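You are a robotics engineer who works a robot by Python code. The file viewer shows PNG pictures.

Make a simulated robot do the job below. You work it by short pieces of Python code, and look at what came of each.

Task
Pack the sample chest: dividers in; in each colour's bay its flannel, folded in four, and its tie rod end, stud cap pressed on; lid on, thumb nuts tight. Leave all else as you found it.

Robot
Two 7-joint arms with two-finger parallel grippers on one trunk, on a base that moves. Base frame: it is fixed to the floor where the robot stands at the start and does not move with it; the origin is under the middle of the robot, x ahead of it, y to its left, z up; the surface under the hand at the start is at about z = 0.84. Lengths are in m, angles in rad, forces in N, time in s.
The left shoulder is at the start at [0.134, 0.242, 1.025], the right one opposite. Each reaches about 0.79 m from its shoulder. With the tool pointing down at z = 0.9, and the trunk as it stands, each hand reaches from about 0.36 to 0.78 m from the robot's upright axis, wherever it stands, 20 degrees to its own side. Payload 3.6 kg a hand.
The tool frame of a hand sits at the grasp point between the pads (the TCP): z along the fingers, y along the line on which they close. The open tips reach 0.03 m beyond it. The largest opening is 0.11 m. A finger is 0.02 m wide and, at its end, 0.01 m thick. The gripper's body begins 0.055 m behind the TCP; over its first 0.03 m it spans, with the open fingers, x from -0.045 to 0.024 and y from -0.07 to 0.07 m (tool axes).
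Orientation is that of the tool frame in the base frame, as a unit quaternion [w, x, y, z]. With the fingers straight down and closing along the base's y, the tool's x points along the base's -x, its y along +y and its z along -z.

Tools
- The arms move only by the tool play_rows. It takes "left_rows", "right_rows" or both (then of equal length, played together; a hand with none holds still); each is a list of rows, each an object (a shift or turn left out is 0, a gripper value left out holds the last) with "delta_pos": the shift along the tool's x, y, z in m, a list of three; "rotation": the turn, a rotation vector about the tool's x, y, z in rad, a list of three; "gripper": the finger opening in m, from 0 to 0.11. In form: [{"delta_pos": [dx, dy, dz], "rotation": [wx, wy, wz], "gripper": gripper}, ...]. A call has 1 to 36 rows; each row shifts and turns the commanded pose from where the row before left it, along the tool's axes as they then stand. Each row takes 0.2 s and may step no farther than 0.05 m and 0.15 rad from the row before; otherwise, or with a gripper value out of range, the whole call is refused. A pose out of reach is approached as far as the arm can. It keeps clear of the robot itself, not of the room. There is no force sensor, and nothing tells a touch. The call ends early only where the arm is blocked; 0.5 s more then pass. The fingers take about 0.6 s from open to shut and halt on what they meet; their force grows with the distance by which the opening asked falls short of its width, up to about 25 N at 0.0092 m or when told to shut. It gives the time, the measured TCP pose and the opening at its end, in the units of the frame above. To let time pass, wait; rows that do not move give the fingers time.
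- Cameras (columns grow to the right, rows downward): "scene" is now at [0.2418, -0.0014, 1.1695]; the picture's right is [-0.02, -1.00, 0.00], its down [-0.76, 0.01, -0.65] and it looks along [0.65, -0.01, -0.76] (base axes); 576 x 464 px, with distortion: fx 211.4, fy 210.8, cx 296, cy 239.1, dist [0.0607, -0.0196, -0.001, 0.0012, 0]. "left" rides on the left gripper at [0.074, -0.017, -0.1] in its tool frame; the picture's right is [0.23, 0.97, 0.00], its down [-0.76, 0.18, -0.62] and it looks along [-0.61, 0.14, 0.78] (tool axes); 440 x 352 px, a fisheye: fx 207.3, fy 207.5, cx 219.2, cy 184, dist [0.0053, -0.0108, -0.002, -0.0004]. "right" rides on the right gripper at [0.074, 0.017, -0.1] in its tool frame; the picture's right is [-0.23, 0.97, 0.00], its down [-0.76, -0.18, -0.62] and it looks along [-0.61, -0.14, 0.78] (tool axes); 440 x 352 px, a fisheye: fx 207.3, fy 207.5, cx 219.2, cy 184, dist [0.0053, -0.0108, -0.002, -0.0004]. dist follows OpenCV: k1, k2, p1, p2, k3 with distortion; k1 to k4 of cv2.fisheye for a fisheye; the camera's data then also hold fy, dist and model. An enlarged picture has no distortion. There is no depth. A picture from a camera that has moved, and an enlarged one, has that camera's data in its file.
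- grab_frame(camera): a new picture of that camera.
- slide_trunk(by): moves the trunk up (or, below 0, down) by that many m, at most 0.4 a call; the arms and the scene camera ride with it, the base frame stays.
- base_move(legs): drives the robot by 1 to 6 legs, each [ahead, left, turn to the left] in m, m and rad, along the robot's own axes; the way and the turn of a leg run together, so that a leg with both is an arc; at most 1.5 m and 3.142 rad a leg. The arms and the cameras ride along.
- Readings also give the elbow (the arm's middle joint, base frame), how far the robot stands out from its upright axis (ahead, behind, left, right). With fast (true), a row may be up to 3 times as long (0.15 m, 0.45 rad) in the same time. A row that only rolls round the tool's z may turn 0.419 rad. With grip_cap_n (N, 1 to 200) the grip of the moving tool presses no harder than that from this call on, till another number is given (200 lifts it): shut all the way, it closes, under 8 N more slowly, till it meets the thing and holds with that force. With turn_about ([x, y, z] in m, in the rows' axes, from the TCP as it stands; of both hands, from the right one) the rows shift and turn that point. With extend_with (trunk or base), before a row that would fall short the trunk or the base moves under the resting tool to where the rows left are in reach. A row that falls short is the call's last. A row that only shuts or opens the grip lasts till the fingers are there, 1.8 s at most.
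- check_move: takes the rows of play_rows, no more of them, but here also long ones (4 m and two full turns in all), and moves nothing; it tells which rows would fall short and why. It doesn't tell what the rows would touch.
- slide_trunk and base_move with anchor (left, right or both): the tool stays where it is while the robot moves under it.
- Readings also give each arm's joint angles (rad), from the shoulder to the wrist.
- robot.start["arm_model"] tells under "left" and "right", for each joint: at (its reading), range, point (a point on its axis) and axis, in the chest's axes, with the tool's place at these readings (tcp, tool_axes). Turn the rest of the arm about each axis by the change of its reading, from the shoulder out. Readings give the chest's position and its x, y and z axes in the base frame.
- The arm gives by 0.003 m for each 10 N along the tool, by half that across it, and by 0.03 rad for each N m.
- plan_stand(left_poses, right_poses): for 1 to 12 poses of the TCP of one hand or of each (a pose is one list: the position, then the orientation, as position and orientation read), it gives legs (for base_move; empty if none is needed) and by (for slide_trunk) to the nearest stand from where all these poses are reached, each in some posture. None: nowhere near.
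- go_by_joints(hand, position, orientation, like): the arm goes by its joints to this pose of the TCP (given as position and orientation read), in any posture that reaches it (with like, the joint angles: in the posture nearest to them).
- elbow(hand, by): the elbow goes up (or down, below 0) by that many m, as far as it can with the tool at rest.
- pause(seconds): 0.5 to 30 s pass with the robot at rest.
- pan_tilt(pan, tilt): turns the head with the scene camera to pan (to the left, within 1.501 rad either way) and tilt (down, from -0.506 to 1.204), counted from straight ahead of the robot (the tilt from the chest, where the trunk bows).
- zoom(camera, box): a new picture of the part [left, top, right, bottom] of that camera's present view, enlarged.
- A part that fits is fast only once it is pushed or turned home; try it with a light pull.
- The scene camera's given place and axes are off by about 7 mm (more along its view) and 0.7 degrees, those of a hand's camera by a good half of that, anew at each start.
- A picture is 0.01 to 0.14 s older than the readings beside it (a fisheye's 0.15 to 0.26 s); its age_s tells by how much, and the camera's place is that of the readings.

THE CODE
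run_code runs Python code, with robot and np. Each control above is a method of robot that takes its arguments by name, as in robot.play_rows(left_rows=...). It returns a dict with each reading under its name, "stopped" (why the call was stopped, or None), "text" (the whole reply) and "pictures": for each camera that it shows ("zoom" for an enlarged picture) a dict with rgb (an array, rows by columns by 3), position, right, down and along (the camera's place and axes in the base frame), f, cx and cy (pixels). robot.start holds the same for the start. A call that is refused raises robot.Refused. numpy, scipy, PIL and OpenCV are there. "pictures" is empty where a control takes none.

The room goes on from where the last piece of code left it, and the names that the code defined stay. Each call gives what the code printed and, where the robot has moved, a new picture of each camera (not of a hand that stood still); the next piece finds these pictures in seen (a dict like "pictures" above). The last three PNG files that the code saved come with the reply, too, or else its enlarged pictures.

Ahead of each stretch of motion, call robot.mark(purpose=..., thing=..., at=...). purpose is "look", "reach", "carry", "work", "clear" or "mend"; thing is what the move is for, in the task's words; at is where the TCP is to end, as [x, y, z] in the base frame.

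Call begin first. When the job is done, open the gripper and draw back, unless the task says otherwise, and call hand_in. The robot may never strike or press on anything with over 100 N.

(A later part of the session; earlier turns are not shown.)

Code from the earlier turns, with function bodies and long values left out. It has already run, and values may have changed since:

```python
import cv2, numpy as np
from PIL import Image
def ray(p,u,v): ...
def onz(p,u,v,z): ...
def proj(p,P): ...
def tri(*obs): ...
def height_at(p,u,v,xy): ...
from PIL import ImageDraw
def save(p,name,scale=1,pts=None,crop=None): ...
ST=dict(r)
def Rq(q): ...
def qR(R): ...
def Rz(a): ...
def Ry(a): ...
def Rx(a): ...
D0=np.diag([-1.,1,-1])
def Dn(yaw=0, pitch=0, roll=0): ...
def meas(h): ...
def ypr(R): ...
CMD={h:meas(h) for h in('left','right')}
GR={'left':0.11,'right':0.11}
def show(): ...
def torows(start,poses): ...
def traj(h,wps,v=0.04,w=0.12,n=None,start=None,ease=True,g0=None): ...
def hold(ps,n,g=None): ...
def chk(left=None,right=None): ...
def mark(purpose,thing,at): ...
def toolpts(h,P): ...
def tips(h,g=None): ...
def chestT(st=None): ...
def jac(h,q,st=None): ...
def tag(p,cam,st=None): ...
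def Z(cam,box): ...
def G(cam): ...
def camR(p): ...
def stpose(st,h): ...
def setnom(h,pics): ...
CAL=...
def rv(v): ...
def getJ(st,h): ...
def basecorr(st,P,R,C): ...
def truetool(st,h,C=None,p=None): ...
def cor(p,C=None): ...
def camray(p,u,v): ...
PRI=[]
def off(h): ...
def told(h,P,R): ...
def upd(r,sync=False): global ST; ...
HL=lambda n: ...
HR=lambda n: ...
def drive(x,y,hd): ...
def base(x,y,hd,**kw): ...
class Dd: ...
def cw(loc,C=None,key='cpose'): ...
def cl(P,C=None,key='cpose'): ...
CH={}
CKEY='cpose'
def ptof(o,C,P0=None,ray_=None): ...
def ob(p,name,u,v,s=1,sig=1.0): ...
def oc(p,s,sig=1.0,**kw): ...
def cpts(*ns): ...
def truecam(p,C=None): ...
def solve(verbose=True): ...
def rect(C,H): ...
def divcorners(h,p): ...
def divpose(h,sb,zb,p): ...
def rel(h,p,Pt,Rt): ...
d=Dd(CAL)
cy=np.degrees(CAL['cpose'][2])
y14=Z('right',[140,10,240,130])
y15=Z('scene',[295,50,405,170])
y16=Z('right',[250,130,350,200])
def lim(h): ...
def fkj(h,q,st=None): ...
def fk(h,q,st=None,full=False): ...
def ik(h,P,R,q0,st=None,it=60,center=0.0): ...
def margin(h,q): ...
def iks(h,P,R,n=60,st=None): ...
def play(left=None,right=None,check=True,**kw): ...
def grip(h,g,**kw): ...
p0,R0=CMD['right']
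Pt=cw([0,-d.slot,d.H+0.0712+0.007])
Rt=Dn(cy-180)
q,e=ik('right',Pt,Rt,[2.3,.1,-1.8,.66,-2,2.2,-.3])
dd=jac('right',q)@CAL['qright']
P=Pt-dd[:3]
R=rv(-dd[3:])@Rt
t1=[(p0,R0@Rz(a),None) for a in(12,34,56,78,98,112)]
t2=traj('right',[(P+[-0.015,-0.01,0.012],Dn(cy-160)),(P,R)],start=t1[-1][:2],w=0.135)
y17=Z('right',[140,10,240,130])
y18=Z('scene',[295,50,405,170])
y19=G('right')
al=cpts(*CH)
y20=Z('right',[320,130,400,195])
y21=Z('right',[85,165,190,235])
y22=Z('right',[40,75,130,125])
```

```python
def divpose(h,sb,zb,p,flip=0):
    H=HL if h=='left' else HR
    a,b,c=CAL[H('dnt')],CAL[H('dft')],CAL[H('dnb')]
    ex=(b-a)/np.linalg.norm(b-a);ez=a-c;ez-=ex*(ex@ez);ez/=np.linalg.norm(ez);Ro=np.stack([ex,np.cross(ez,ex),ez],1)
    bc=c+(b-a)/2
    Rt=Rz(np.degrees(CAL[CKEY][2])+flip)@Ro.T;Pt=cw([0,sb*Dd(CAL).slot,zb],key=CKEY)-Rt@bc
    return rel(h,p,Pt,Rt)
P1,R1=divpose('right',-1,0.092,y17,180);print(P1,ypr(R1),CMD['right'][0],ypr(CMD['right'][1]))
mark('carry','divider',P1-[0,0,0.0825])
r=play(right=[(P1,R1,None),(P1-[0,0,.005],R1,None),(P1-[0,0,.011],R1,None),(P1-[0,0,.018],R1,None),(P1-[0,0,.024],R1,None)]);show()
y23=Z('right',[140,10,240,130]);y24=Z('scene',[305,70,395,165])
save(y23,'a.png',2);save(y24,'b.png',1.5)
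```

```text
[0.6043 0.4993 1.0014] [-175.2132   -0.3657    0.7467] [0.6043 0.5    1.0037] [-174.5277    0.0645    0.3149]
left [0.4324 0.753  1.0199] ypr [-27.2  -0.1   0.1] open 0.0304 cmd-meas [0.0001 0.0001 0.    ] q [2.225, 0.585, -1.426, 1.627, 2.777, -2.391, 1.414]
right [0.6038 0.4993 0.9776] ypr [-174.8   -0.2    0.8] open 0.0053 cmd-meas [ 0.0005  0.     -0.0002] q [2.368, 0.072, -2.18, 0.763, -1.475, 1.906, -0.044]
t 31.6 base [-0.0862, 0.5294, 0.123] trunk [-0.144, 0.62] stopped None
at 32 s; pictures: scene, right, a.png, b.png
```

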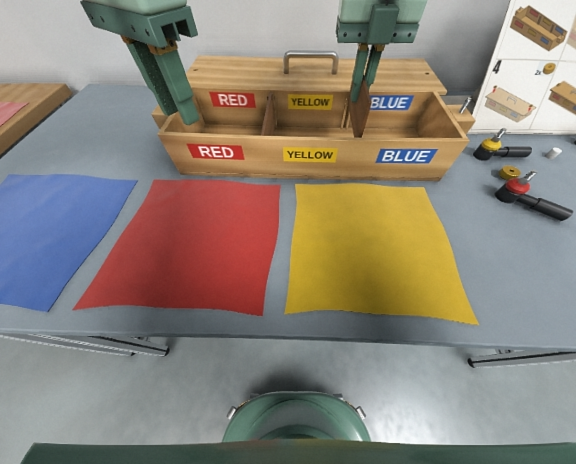

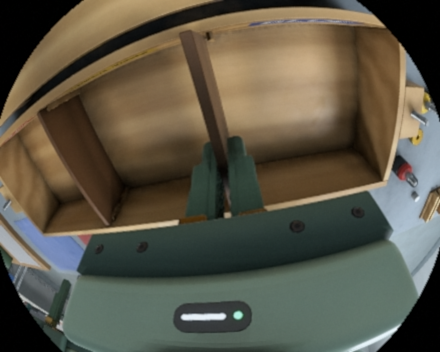

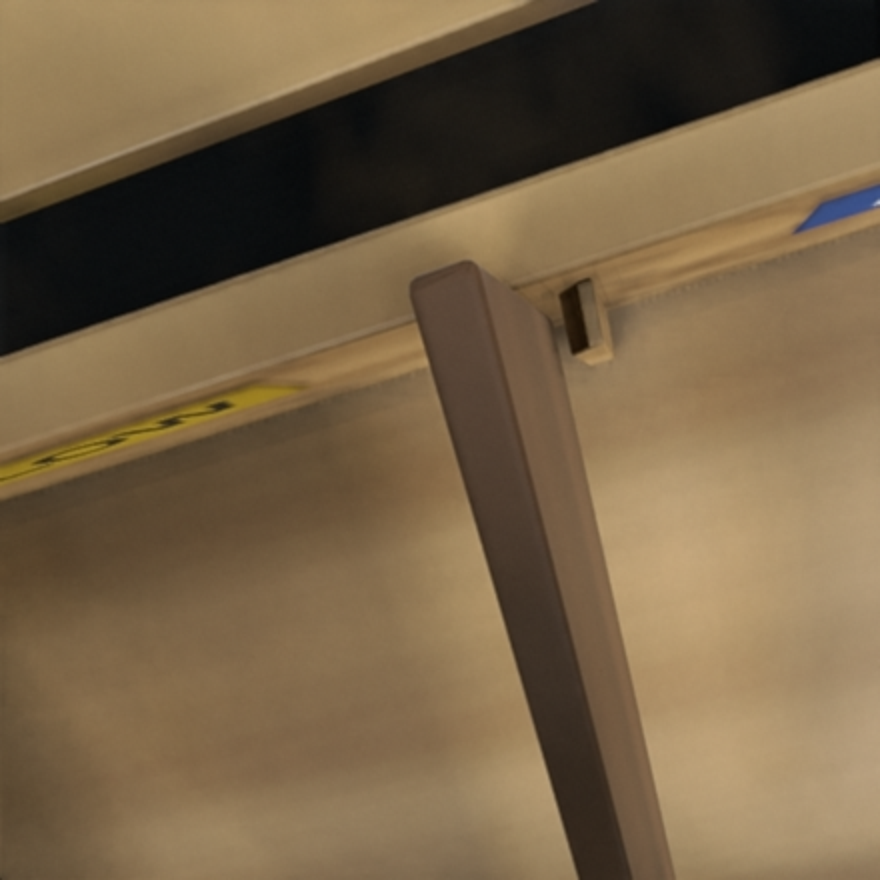

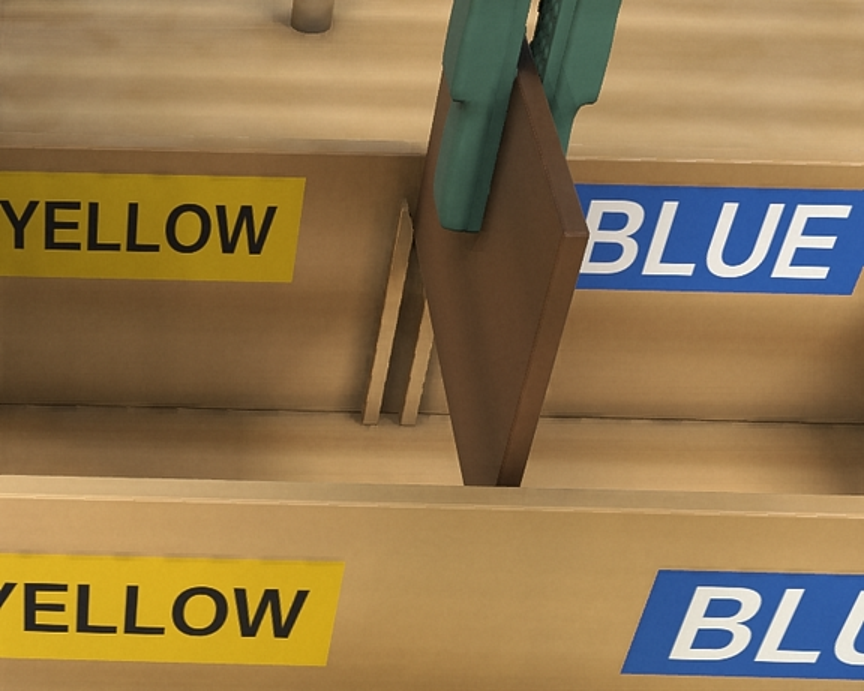

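```python
mark('work','divider',P1-[0,0,0.085])
r=play(right=[(P1-[0,0,z],R1,None) for z in(.032,.044,.058,.070,.078,.083,.085)]);show()
y25=Z('right',[140,10,240,130]);save(y25,'a.png',2)
print(divcorners('right',y25))
def cmask(p,col):
    hsv=cv2.cvtColor(p['rgb'],cv2.COLOR_RGB2HSV).astype(int);h,s,v=hsv[...,0],hsv[...,1],hsv[...,2]
    m={'y':(h>20)&(h<34)&(s>140),'r':((h<8)|(h>170))&(s>100),'b':(h>103)&(h<125)&(s>110)}[col]&(v>35)
    return m.astype(np.uint8)
def T2W(x,y,z=0): return cw([x,y,z],key='cpose')
def ortho(p,z=0.841,a=(-0.45,0.15),b=(-0.35,0.65),res=0.001):
    A,B=np.meshgrid(np.arange(a[1],a[0],-res),np.arange(b[1],b[0],-res),indexing='ij')
    x,y,t,z0=CAL['cpose'];c,s=np.cos(t),np.sin(t)
    P=np.stack([x+c*A-s*B,y+s*A+c*B,np.full_like(A,z)],-1).reshape(-1,3)
    uv=proj(cor(p),P).reshape(*A.shape,2).astype(np.float32)
    return cv2.remap(p['rgb'],uv[...,0],uv[...,1],cv2.INTER_CUBIC)
def osave(p,name,z=0.841,a=(-0.45,0.15),b=(-0.35,0.65),res=0.001,step=0.05):
    im=Image.fromarray(ortho(p,z,a,b,res));d=ImageDraw.Draw(im)
    for k in np.arange(np.ceil(a[0]/step),a[1]/step+1e-6):
        v=(a[1]-k*step)/res;d.text((2,v-5),'%.2f'%(k*step),fill=(255,255,255))
        for j in np.arange(np.ceil(b[0]/step),b[1]/step+1e-6):
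            u=(b[1]-j*step)/res;d.line([u-3,v,u+3,v],fill=(255,255,255));d.line([u,v-3,u,v+3],fill=(255,255,255))
    for j in np.arange(np.ceil(b[0]/step),b[1]/step+1e-6): d.text(((b[1]-j*step)/res-12,2),'%.2f'%(j*step),fill=(255,255,255))
    im.save(name)
s5=G('scene');osave(s5,'b.png')
y26=Z('scene',[270,170,490,335]);y27=Z('scene',[65,165,290,330])
osave(y26,'c.png',a=(-0.42,-0.08),b=(-0.3,0.05),res=0.0004)
```

```text
left [0.4321 0.7531 1.02  ] ypr [-27.2  -0.1   0.1] open 0.0304 cmd-meas [ 0.0004  0.     -0.0001] q [2.224, 0.585, -1.426, 1.627, 2.775, -2.391, 1.414]
right [0.6035 0.4988 0.9188] ypr [-175.1   -0.1    0.8] open 0.0053 cmd-meas [ 0.0008  0.0005 -0.0024] q [2.286, 0.124, -2.152, 0.887, -1.487, 1.747, 0.105]
t 33.2 base [-0.0862, 0.5294, 0.123] trunk [-0.144, 0.62] stopped None
[[ 0.0833 -0.0884  0.0849]
 [-0.0833 -0.087   0.085 ]
 [ 0.0833 -0.0887  0.0098]
 [-0.0834 -0.0873  0.0099]]
at 33 s; pictures: scene, right, a.png, b.png, c.png
```

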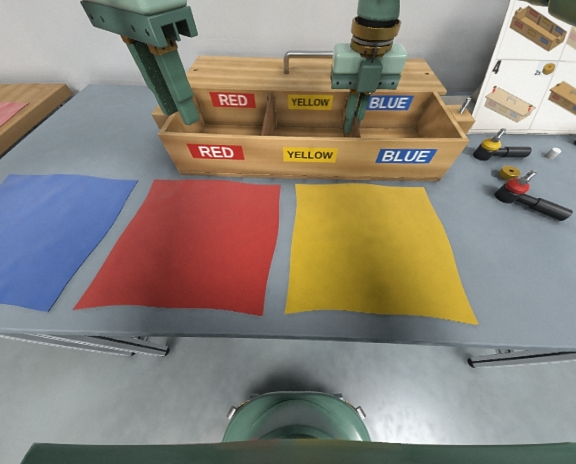

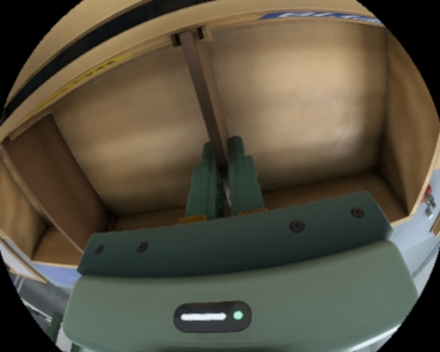

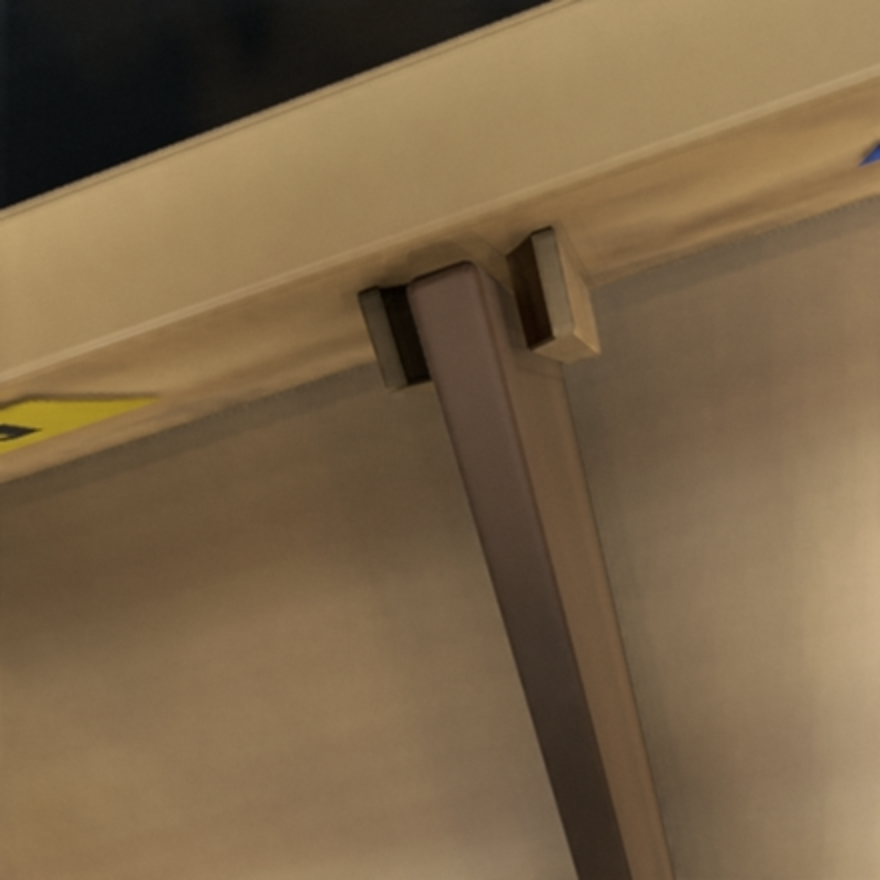

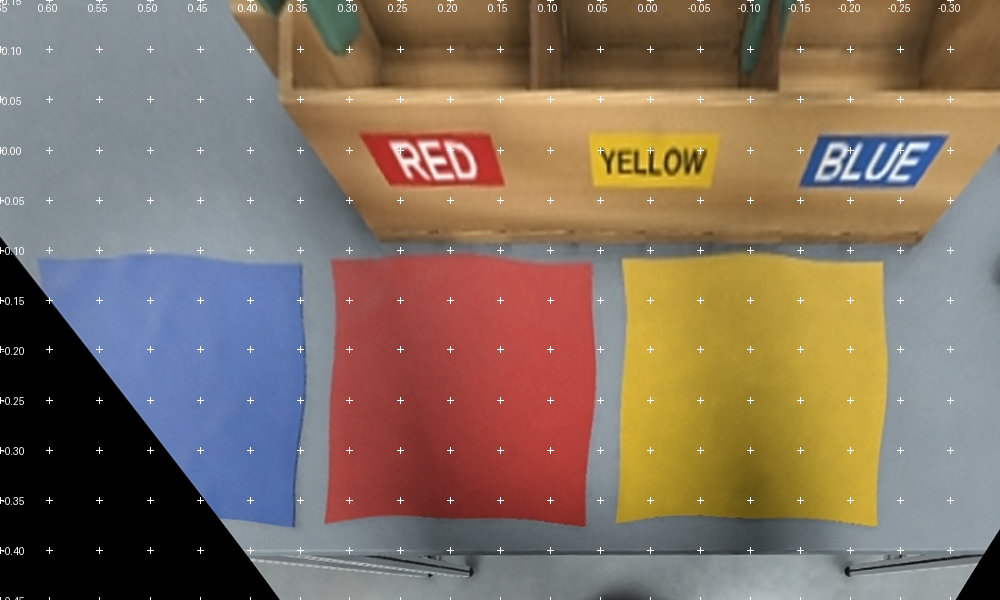

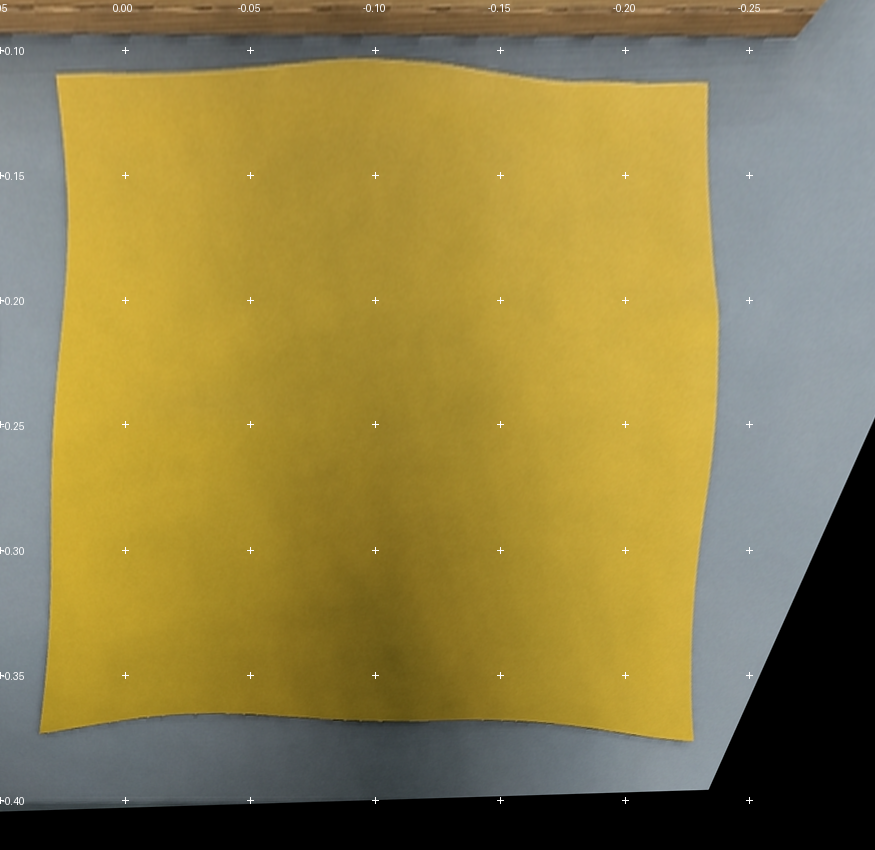

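```python
CAL['T']=CAL['cpose'].copy();CY=np.degrees(CAL['T'][2])
def W(a,b,z): return cw([a,b,z],key='T')
def Lc(P): return cl(P,key='T')
def DT(yaw=0,pitch=0,roll=0): return Rz(CY)@Ry(-pitch)@Rx(roll)@Rz(yaw)@D0   # lean is about table axes
def ps(P,R): return [float(x) for x in P]+qR(R)
LP=[ps(W(-.365,.015,.03),DT(-90)),ps(W(-.25,.015,.15),DT(-90)),ps(W(-.13,.015,.04),DT(-90,15)),ps(W(0,0.05,.25),DT(0)),ps(W(0,0.05,.05),DT(0))]
RP=[ps(W(-.365,-.21,.03),DT(90)),ps(W(-.25,-.21,.15),DT(90)),ps(W(-.13,-.21,.04),DT(90,15)),ps(W(0,-0.05,.25),DT(180)),ps(W(0,-0.05,.05),DT(180))]
print(robot.plan_stand(left_poses=LP,right_poses=RP)['text'])
print(robot.plan_stand(left_poses=LP[:3],right_poses=RP[:3])['text'])
print(robot.plan_stand(left_poses=LP[3:],right_poses=RP[3:])['text'])
def fake(a,b,dz=0,hd=0,tilt=0.325,fx=0.1153):
    o=W(a,b,0);R=Rz(CY+hd);c=np.array([o[0],o[1],0])+R@np.array([fx-0.0047,0.0,1.031+dz])
    return {'chest position':c,'chest axes':(R@Ry(np.degrees(tilt))).T}
print(fake(-0.685,0.0056,0,1.7),ST['chest position'])
def test(st,poses,h,q0):
    out=[];q=q0
    for p in poses:
        q,e=ik(h,np.array(p[:3]),Rq(p[3:]),q,st,it=100,center=0.2);out.append((round(e,3),round(margin(h,q),2),round(q[3],2)))
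    return out
for a in(-0.685,-0.72,-0.75):
  for dz in(0,0.1,0.2):
    st=fake(a,0,dz)
    print(a,dz,'L',test(st,LP,'left',[2.4,.5,-1.7,2,2.5,-1.8,0.5]));print('        R',test(st,RP,'right',[2.2,.5,-1.7,2,-2,1.8,2]))
```

```text
legs: None
by: None
legs: [[-0.075, -0.075, 0.0]]
by: 0.0
legs: [[0.15, 0.0, 0.0]]
by: 0.2
{'chest position': array([0.0236, 0.543 , 1.031 ]), 'chest axes': array([[ 0.9405,  0.1165, -0.3193],
       [-0.1229,  0.9924,  0.    ],
       [ 0.3169,  0.0392,  0.9477]])} [0.0289, 0.5435, 1.0302]
-0.685 0 L [(np.float64(0.0), 0.21, np.float64(2.3)), (np.float64(0.0), 0.19, np.float64(1.84)), (np.float64(0.0), 0.66, np.float64(1.69)), (np.float64(0.06), 0.11, np.float64(0.14)), (np.float64(0.745), 0.01, np.float64(0.04))]
        R [(np.float64(0.072), 0.01, np.float64(2.5)), (np.float64(0.0), 0.39, np.float64(2.12)), (np.float64(0.0), 0.54, np.float64(1.97)), (np.float64(0.066), 0.21, np.float64(0.44)), (np.float64(0.0), 0.31, np.float64(0.59))]
-0.685 0.1 L [(np.float64(0.0), 0.23, np.float64(2.28)), (np.float64(0.0), 0.5, np.float64(1.95)), (np.float64(0.0), 0.62, np.float64(1.68)), (np.float64(0.005), 0.19, np.float64(0.27)), (np.float64(0.0), 0.32, np.float64(0.61))]
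        R [(np.float64(0.065), 0.01, np.float64(2.5)), (np.float64(0.0), 0.27, np.float64(2.25)), (np.float64(0.0), 0.47, np.float64(1.96)), (np.float64(0.006), 0.07, np.float64(0.11)), (np.float64(0.156), 0.01, np.float64(0.04))]
-0.685 0.2 L [(np.float64(0.0), 0.37, np.float64(2.14)), (np.float64(0.0), 0.56, np.float64(1.96)), (np.float64(0.0), 0.58, np.float64(1.56)), (np.float64(0.0), 0.35, np.float64(0.59)), (np.float64(0.003), 0.12, np.float64(0.15))]
        R [(np.float64(0.0), 0.05, np.float64(2.47)), (np.float64(0.0), 0.26, np.float64(2.25)), (np.float64(0.0), 0.43, np.float64(1.84)), (np.float64(0.0), 0.33, np.float64(0.59)), (np.float64(0.003), 0.14, np.float64(0.17))]
-0.72 0 L [(np.float64(0.0), 0.3, np.float64(2.21)), (np.float64(0.0), 0.2, np.float64(1.71)), (np.float64(0.0), 0.63, np.float64(1.54)), (np.float64(0.12), 0.21, np.float64(0.48)), (np.float64(0.033), 0.19, np.float64(0.46))]
        R [(np.float64(0.021), 0.01, np.float64(2.5)), (np.float64(0.0), 0.52, np.float64(1.99)), (np.float64(0.0), 0.69, np.float64(1.82)), (np.float64(0.103), 0.08, np.float64(0.12)), (np.float64(0.03), 0.24, np.float64(0.44))]
-0.72 0.1 L [(np.float64(0.0), 0.32, np.float64(2.19)), (np.float64(0.0), 0.49, np.float64(1.83)), (np.float64(0.0), 0.6, np.float64(1.53)), (np.float64(0.068), 0.03, np.float64(0.07)), (np.float64(0.028), 0.2, np.float64(0.44))]
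        R [(np.float64(0.011), 0.01, np.float64(2.5)), (np.float64(0.0), 0.4, np.float64(2.11)), (np.float64(0.0), 0.51, np.float64(1.81)), (np.float64(0.056), 0.22, np.float64(0.44)), (np.float64(0.026), 0.25, np.float64(0.44))]
-0.72 0.2 L [(np.float64(0.0), 0.46, np.float64(2.06)), (np.float64(0.0), 0.65, np.float64(1.83)), (np.float64(0.0), 0.56, np.float64(1.4)), (np.float64(0.034), 0.01, np.float64(0.04)), (np.float64(0.047), 0.01, np.float64(0.04))]
        R [(np.float64(0.0), 0.15, np.float64(2.37)), (np.float64(0.0), 0.4, np.float64(2.12)), (np.float64(0.0), 0.5, np.float64(1.68)), (np.float64(0.03), 0.24, np.float64(0.44)), (np.float64(0.043), 0.01, np.float64(0.04))]
-0.75 0 L [(np.float64(0.0), 0.39, np.float64(2.12)), (np.float64(0.0), 0.21, np.float64(1.59)), (np.float64(0.0), 0.59, np.float64(1.39)), (np.float64(0.136), 0.24, np.float64(0.55)), (np.float64(0.074), 0.01, np.float64(0.04))]
        R [(np.float64(0.0), 0.07, np.float64(2.45)), (np.float64(0.0), 0.58, np.float64(1.87)), (np.float64(0.0), 0.73, np.float64(1.68)), (np.float64(0.143), 0.01, np.float64(0.04)), (np.float64(0.069), 0.05, np.float64(0.09))]
-0.75 0.1 L [(np.float64(0.0), 0.41, np.float64(2.11)), (np.float64(0.0), 0.49, np.float64(1.71)), (np.float64(0.0), 0.57, np.float64(1.38)), (np.float64(0.103), 0.01, np.float64(0.04)), (np.float64(0.067), 0.01, np.float64(0.04))]
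        R [(np.float64(0.0), 0.09, np.float64(2.42)), (np.float64(0.0), 0.53, np.float64(1.99)), (np.float64(0.0), 0.65, np.float64(1.66)), (np.float64(0.095), 0.03, np.float64(0.07)), (np.float64(0.063), 0.01, np.float64(0.04))]
-0.75 0.2 L [(np.float64(0.0), 0.54, np.float64(1.97)), (np.float64(0.0), 0.64, np.float64(1.71)), (np.float64(0.0), 0.52, np.float64(1.24)), (np.float64(0.07), 0.01, np.float64(0.04)), (np.float64(0.079), 0.01, np.float64(0.04))]
        R [(np.float64(0.0), 0.24, np.float64(2.27)), (np.float64(0.0), 0.52, np.float64(1.99)), (np.float64(0.0), 0.57, np.float64(1.54)), (np.float64(0.066), 0.1, np.float64(0.14)), (np.float64(0.076), 0.02, np.float64(0.06))]
at 33 s; pictures: scene
```

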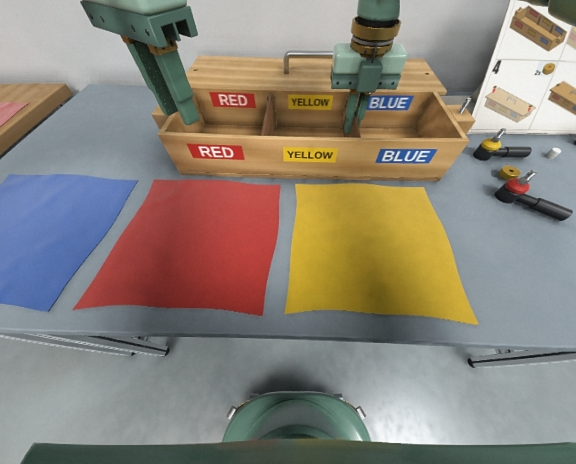

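```python
pr=meas('right')[0]
mark('clear','divider',pr+[0,0,0.15])
r=play(right=[(pr,R1,0.03),(pr,R1,0.03)],check=False)
r=robot.slide_trunk(by=0.15);upd(r,True);print(r['text'])
```

```text
t: 36.4
left_position: [0.4333, 0.7539, 1.1686]
left_orientation: [0.002, 0.235, 0.972, -0.001]
left_opening: 0.0304
left_joint angles: [2.208, 0.469, -1.752, 1.339, 2.702, -2.112, 0.986]
left_elbow: [0.2029, 0.9249, 1.308]
right_position: [0.5861, 0.4967, 1.1069]
right_orientation: [0.002, 0.999, 0.043, 0.031]
right_opening: 0.0304
right_joint angles: [2.026, -0.08, -2.168, 0.346, -1.567, 1.96, -0.241]
right_elbow: [0.3099, 0.3842, 1.2529]
trunk travel left (down, up): [-0.294, 0.47]
robot x, y, heading: [-0.0862, 0.5294, 0.123]
stands out: [0.76, 0.27, 0.43, 0.3]
chest position: [-0.0297, 0.5362, 1.1799]
chest axes: [[0.9806, 0.1206, -0.1549], [-0.1221, 0.9925, -0.0002], [0.1537, 0.0191, 0.9879]]
head pan, tilt: [-0.002, 1.0]
the right hand was carried 0.016 m aside
at 36 s; pictures: scene, right, left
```

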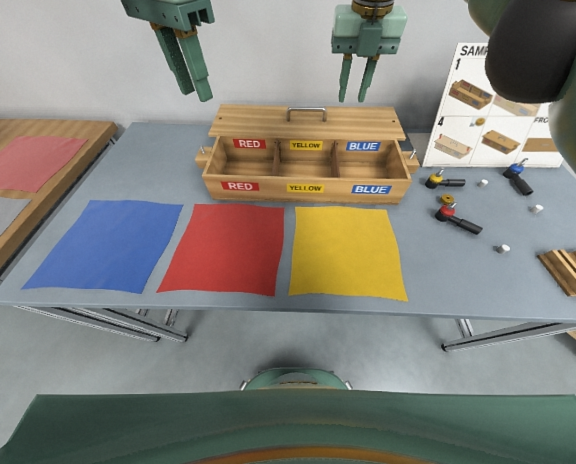

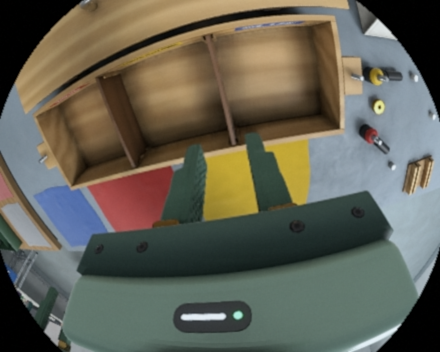

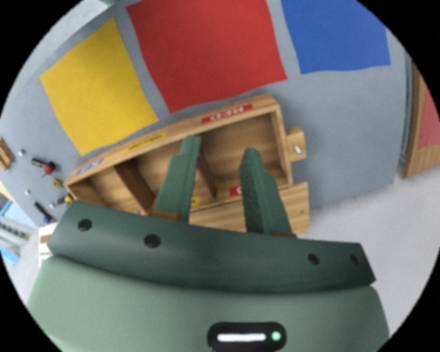

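```python
def osave(p,name,z=0.841,a=(-0.45,0.15),b=(-0.35,0.65),res=0.001,step=0.05):
    A,B=np.meshgrid(np.arange(a[1],a[0],-res),np.arange(b[1],b[0],-res),indexing='ij')
    x,y,t,z0=CAL['T'];c,s=np.cos(t),np.sin(t)
    P=np.stack([x+c*A-s*B,y+s*A+c*B,np.full_like(A,z)],-1).reshape(-1,3)
    uv=proj(cor(p),P).reshape(*A.shape,2).astype(np.float32)
    im=Image.fromarray(cv2.remap(p['rgb'],uv[...,0],uv[...,1],cv2.INTER_CUBIC));d=ImageDraw.Draw(im)
    for k in np.arange(np.ceil(a[0]/step),a[1]/step+1e-6):
        v=(a[1]-k*step)/res;d.text((2,v-5),'%.2f'%(k*step),fill=(255,255,255))
        for j in np.arange(np.ceil(b[0]/step),b[1]/step+1e-6):
            u=(b[1]-j*step)/res;d.line([u-3,v,u+3,v],fill=(255,255,255));d.line([u,v-3,u,v+3],fill=(255,255,255))
    for j in np.arange(np.ceil(b[0]/step),b[1]/step+1e-6): d.text(((b[1]-j*step)/res-12,2),'%.2f'%(j*step),fill=(255,255,255))
    im.save(name)
def ZA(cam,P,rad=None,pad=6,minw=0):
    """zoom on world points P"""
    g=G(cam);uv=proj(cor(g),P);x0,y0=uv.min(0)-pad;x1,y1=uv.max(0)+pad
    Hh,Ww=g['rgb'].shape[:2]
    if x1-x0<minw: m=(x0+x1)/2;x0,x1=m-minw/2,m+minw/2
    if y1-y0<minw*.8: m=(y0+y1)/2;y0,y1=m-minw*.4,m+minw*.4
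    return Z(cam,[max(0,x0),max(0,y0),min(Ww,x1),min(Hh,y1)])
def box(a0,a1,b0,b1,z0=0,z1=None): return np.array([W(a,b,z) for a in(a0,a1) for b in(b0,b1) for z in(z0,z0 if z1 is None else z1)])
s6=G('scene');x1=ZA('scene',box(-.39,-.09,-.25,.05))
osave(x1,'a.png',a=(-0.42,-0.08),b=(-0.3,0.05),res=0.0004)
x2=ZA('scene',box(-.1,.1,-.31,.31,0,.11));save(x2,'b.png',2,proj(cor(x2),cpts(*CH)))
for u,v in((157,340),(188,338),(443,348),(75,306)): print(Lc(onz(cor(s6),u,v,0.0)))
print(Lc(np.r_[ST['robot x, y, heading'][:2],0]))
rr=chk(left=[(W(-.359,.02,.10),DT(-90)),(W(-.359,.02,.03),DT(-90)),(W(-.25,.02,.15),DT(-90)),(W(-.13,.02,.04),DT(-90,15))],
 right=[(W(-.25,-.17,.17),DT(-225)),(W(-.363,-.213,.10),DT(90)),(W(-.363,-.213,.03),DT(90)),(W(-.25,-.213,.15),DT(90)),(W(-.13,-.213,.04),DT(90,15))][1:])
```

```text
[-0.3633  0.7751 -0.8398]
[-0.351   0.6113 -0.8398]
[-0.3525 -0.7791 -0.8398]
[-0.1907  1.3171 -0.8398]
[-0.685   0.0056 -0.8398]
every row is in reach
at 36 s; pictures: scene, a.png, b.png
```

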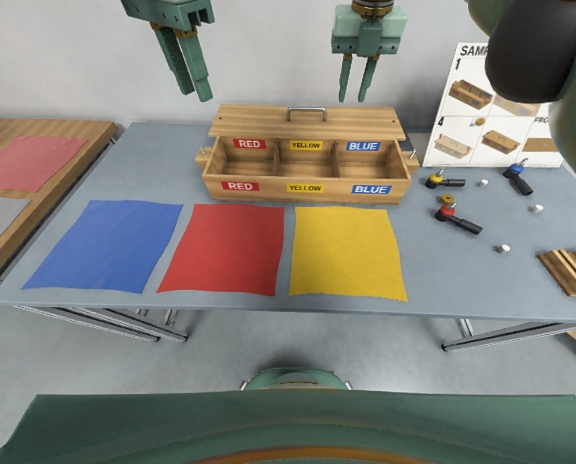

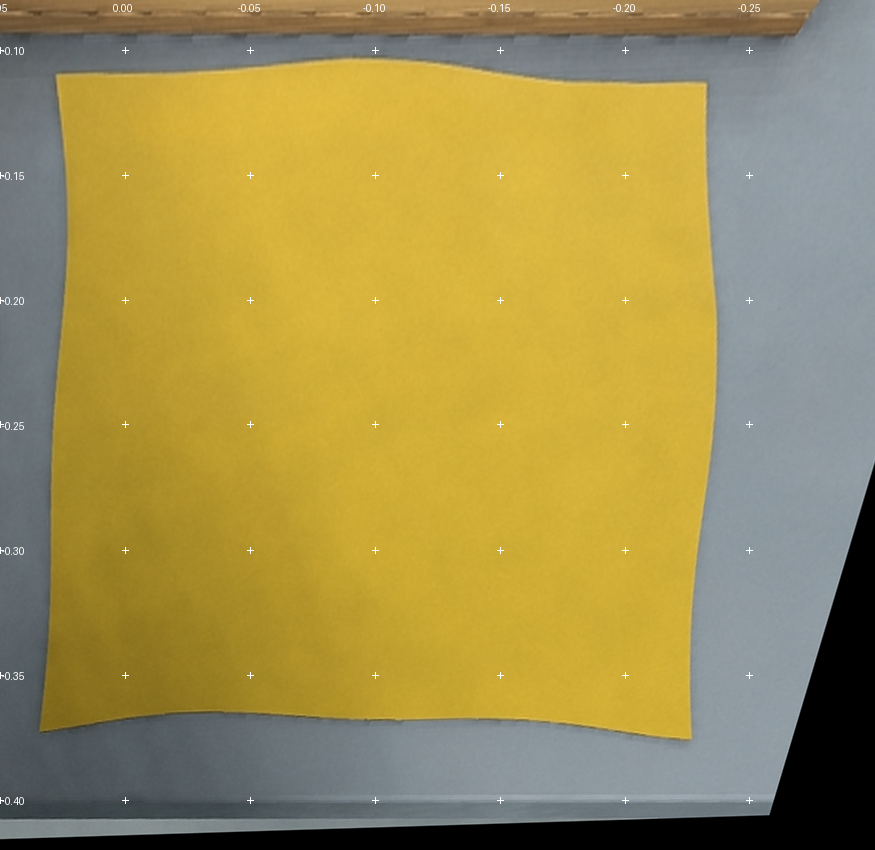

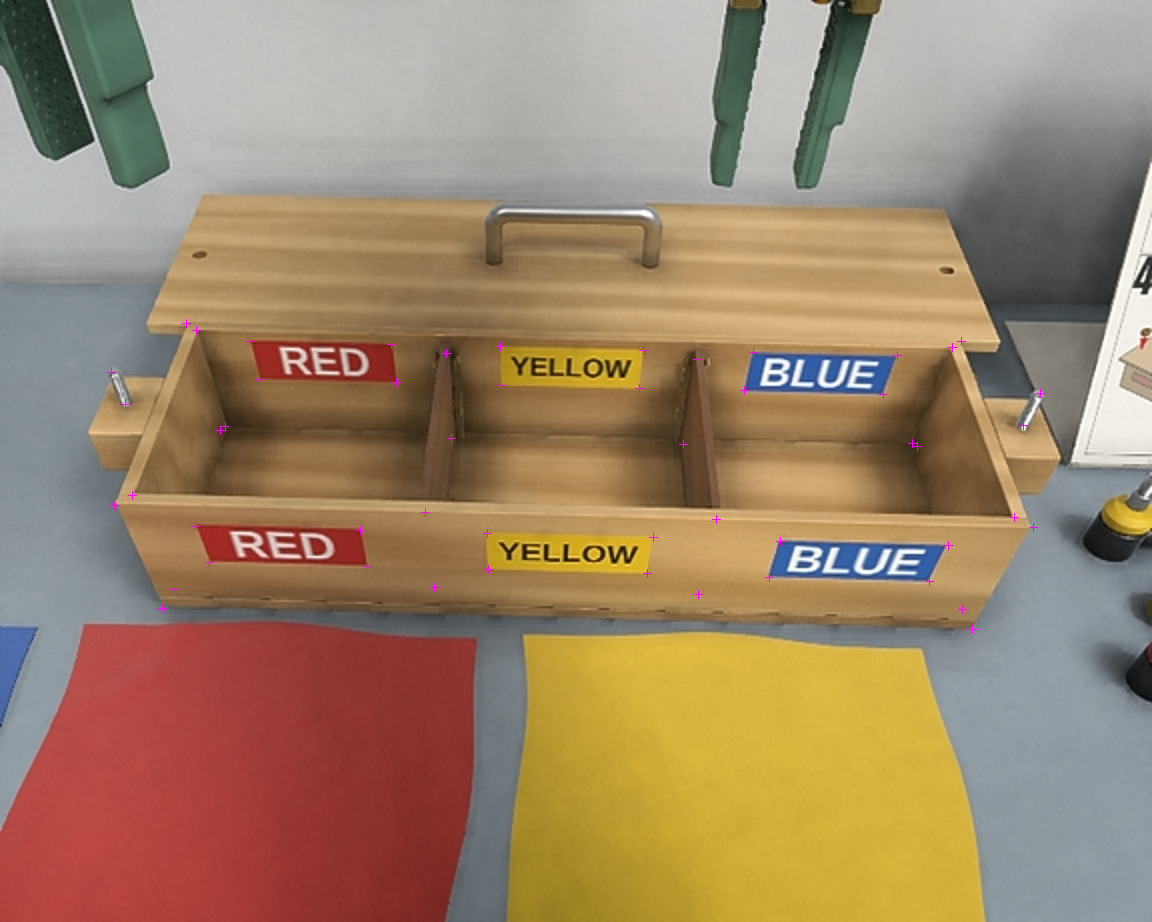

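```python
def tt(h,P,R,q0=None):
    """told pose for a true pose"""
    q,e=ik(h,np.array(P,float),R,q0 if q0 is not None else ST[h+'_joint angles'],it=80,center=0.1)
    if e>0.02: q=np.array(ST[h+'_joint angles'])
    d=jac(h,q)@CAL['q'+h];return np.array(P,float)-d[:3],rv(-d[3:])@R
def tp(h,a,b,z,R,g=None,q0=None):
    """fingertip centre at table coords (a,b,z)"""
    P,R_=tt(h,W(a,b,z)-0.03*R[:,2],R,q0);return (P,R_,g)
def tip(h):
    P,R=truetool(ST,h);return Lc(P+0.03*R[:,2])
def sync2(a,b):
    return a,b
def both(wl,wr,**kw):
    n=max(len(traj('left',wl,**kw)),len(traj('right',wr,**kw)))
    while True:
        a,b=traj('left',wl,n=n,**kw),traj('right',wr,n=n,**kw)
        if len(a)==len(b): return a,b
        n=max(len(a),len(b))
def down(h,pose,z0=0.03):
    P,R,g=pose;return [(P+[0,0,z],R,g) for z in(z0*0.45,z0*0.13,0)]
qL=[2.4,.5,-1.7,2,2.5,-1.8,0.5];qR_=[2.2,.5,-1.7,2,-2,1.8,2]
gl=tp('left',-.359,.020,-.001,DT(-90),0.036,qL);gr=tp('right',-.363,-.213,-.001,DT(90),0.036,qR_)
wl=[(W(-.30,.05,.15),DT(-75),0.036),(gl[0]+[0,0,.03],gl[1],0.036)]
wr=[(W(-.15,-.14,.22),DT(-215),0.036),(W(-.32,-.205,.13),DT(-258),0.036),(gr[0]+[0,0,.03],gr[1],0.036)]
a,b=both(wl,wr,v=0.045,w=0.14)
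mark('reach','yellow flannel',gl[0])
r=play(left=a+down('left',gl),right=b+down('right',gr));show();print(tip('left'),tip('right'))
x3=Z('left',[160,100,290,200]);x4=Z('right',[160,100,290,200]);save(x3,'a.png',1.5);save(x4,'b.png',1.5)
```

```text
left [0.235  0.572  0.8723] ypr [-85.1  -0.1   0.4] open 0.0357 cmd-meas [ 0.0022 -0.     -0.0031] q [1.531, 0.223, -1.794, 2.046, 1.799, -1.717, 0.787]
right [0.2533 0.3409 0.8702] ypr [95.7 -0.2 -0.3] open 0.0353 cmd-meas [-0.001   0.001  -0.0026] q [1.733, 1.009, -2.093, 2.424, -2.402, 1.473, 2.651]
t 40.0 base [-0.0862, 0.5294, 0.123] trunk [-0.294, 0.47] stopped None
[-0.3608  0.0201  0.0019] [-0.3604 -0.214   0.0016]
at 40 s; pictures: scene, right, left, a.png, b.png
```

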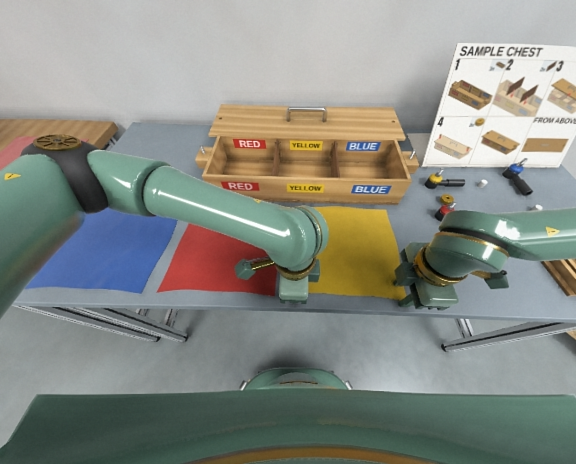

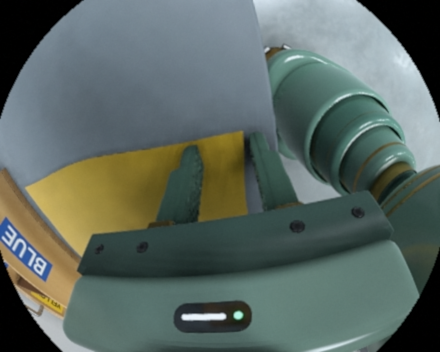

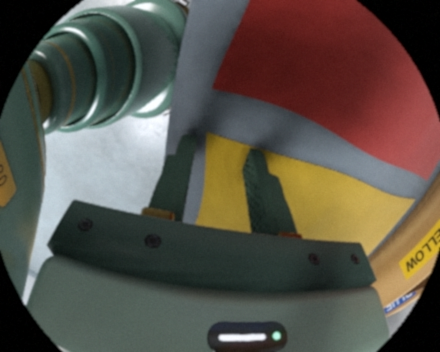

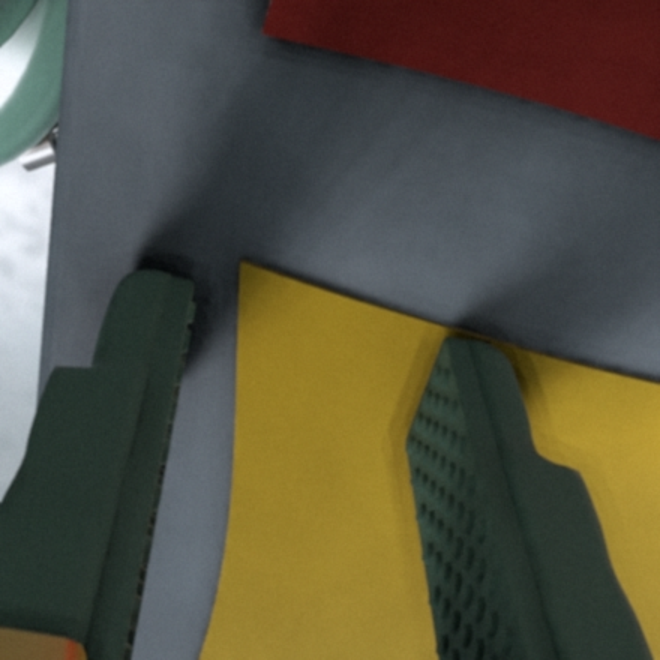

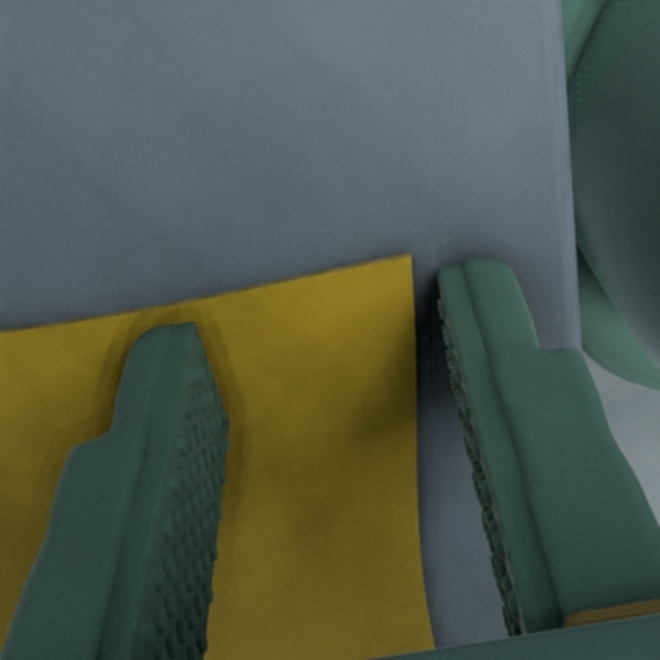

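```python
mark('work','yellow flannel',gl[0])
r=play(left=[(gl[0],gl[1],g) for g in(.024,.012,0,0)],right=[(gr[0],gr[1],g) for g in(.024,.012,0,0)],check=False);show();print(tip('left'),tip('right'))
x3=Z('left',[160,100,290,200]);x4=Z('right',[160,100,290,200]);save(x3,'a.png',1.5);save(x4,'b.png',1.5)
x5=Z('scene',[240,195,460,330]);save(x5,'c.png',1.5)
```

```text
left [0.2352 0.5724 0.8723] ypr [-85.1   0.2   0.1] open 0.0025 cmd-meas [ 0.002  -0.0004 -0.0031] q [1.529, 0.227, -1.789, 2.046, 1.799, -1.712, 0.777]
right [0.2532 0.3414 0.8703] ypr [95.7 -0.1 -0.2] open 0.0025 cmd-meas [-0.0009  0.0005 -0.0027] q [1.731, 1.011, -2.089, 2.424, -2.4, 1.473, 2.651]
t 46.1 base [-0.0862, 0.5294, 0.123] trunk [-0.294, 0.47] stopped None
[-0.3607  0.0203  0.0019] [-0.3605 -0.2135  0.0017]
at 46 s; pictures: scene, right, left, a.png, b.png, c.png
```

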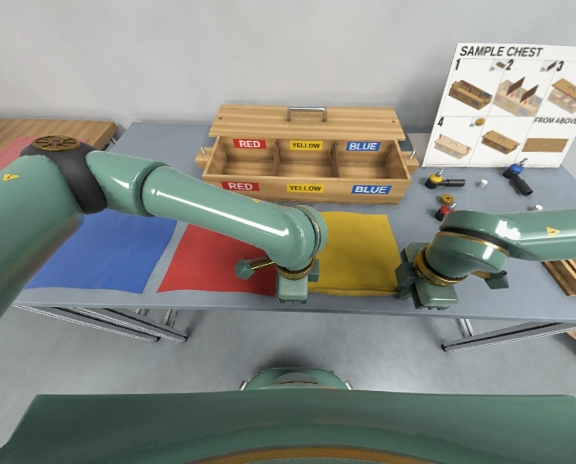

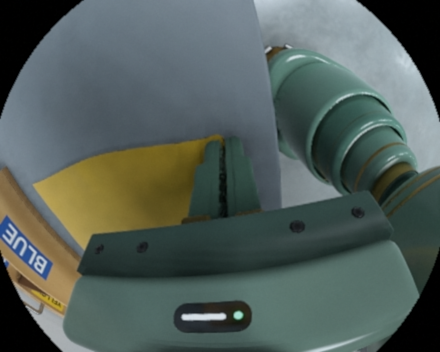

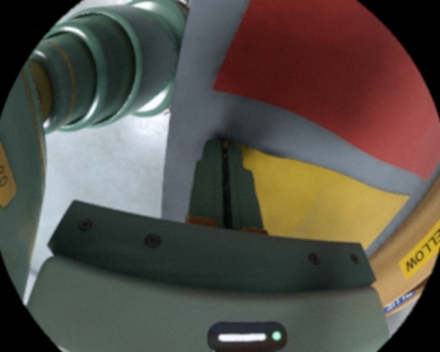

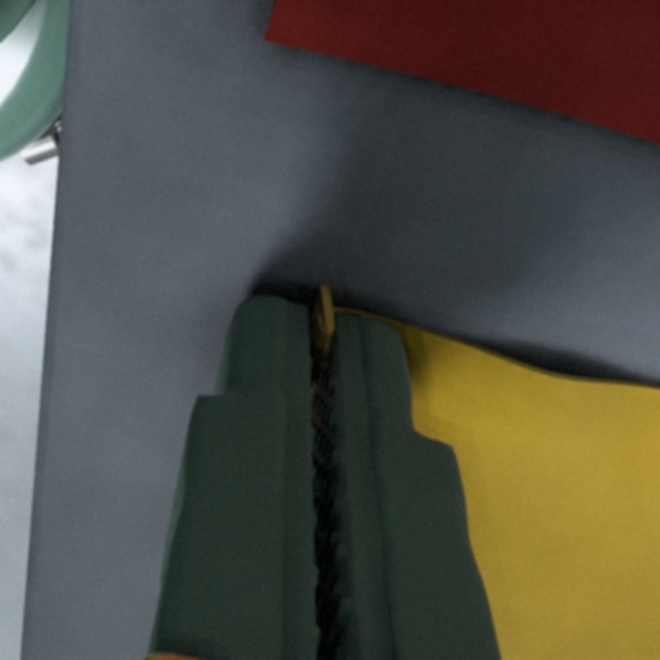

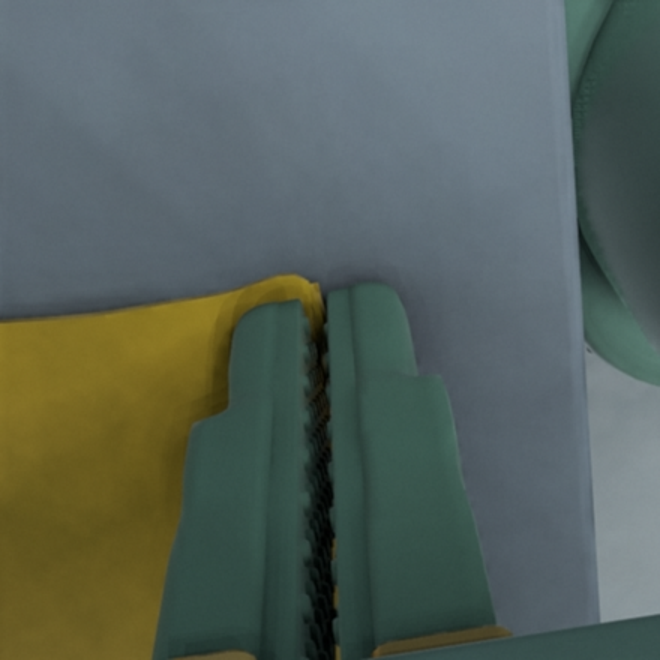

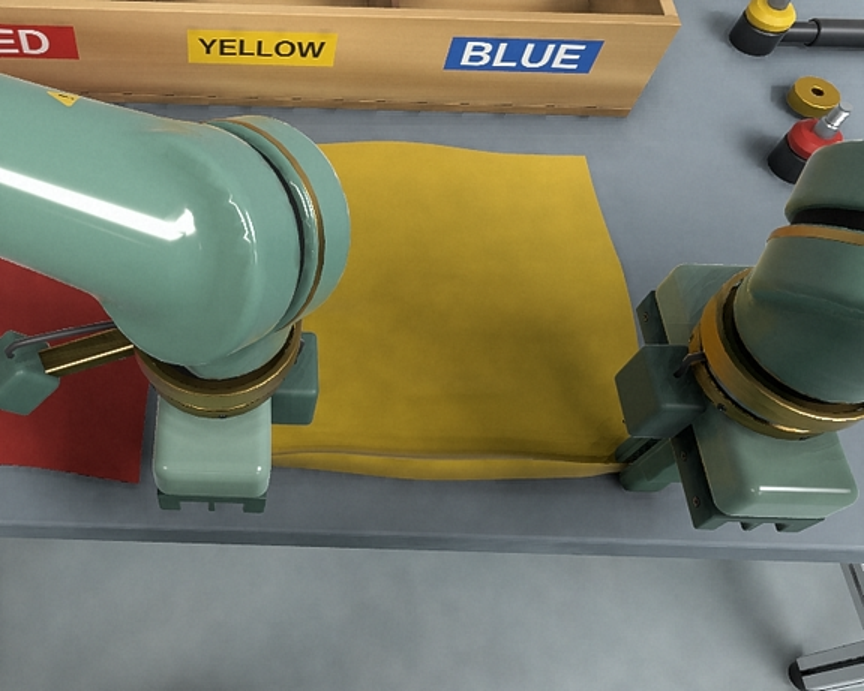

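```python
osave(x5,'c.png',a=(-0.42,-0.08),b=(-0.3,0.05),res=0.0005)
arc=[(-.352,.025),(-.315,.068),(-.258,.092),(-.205,.068),(-.172,.030),(-.163,.011)]
wl=[tp('left',a_,.020-0.004*i/5,z_,DT(-90))[:2] for i,(a_,z_) in enumerate(arc)]
wr=[tp('right',a_-0.002,-.2135-0.005*i/5,z_,DT(90))[:2] for i,(a_,z_) in enumerate(arc)]
a,b=both(wl,wr,v=0.022)
mark('work','yellow flannel',wl[-1][0])
r=play(left=a,right=b);show();print(tip('left'),tip('right'))
x3=Z('left',[130,80,320,220]);x4=Z('right',[130,80,320,220]);save(x3,'a.png',1.8);save(x4,'b.png',1.8)
x5=Z('scene',[260,180,440,300]);save(x5,'c.png',1.5)
```

```text
left [0.4303 0.5861 0.8821] ypr [-85.1   0.1   0.1] open 0.0025 cmd-meas [ 0.0023  0.0007 -0.0011] q [1.506, 0.106, -1.597, 1.262, 1.918, -1.754, 0.105]
right [0.4516 0.354  0.8799] ypr [95.7 -0.3  0. ] open 0.0025 cmd-meas [-0.001   0.0009 -0.0012] q [1.738, 0.742, -1.939, 1.649, -2.007, 1.443, 2.087]
t 49.4 base [-0.0862, 0.5294, 0.123] trunk [-0.294, 0.47] stopped None
[-0.1648  0.016   0.0121] [-0.1626 -0.2191  0.0122]
at 49 s; pictures: scene, right, left, a.png, b.png, c.png
```

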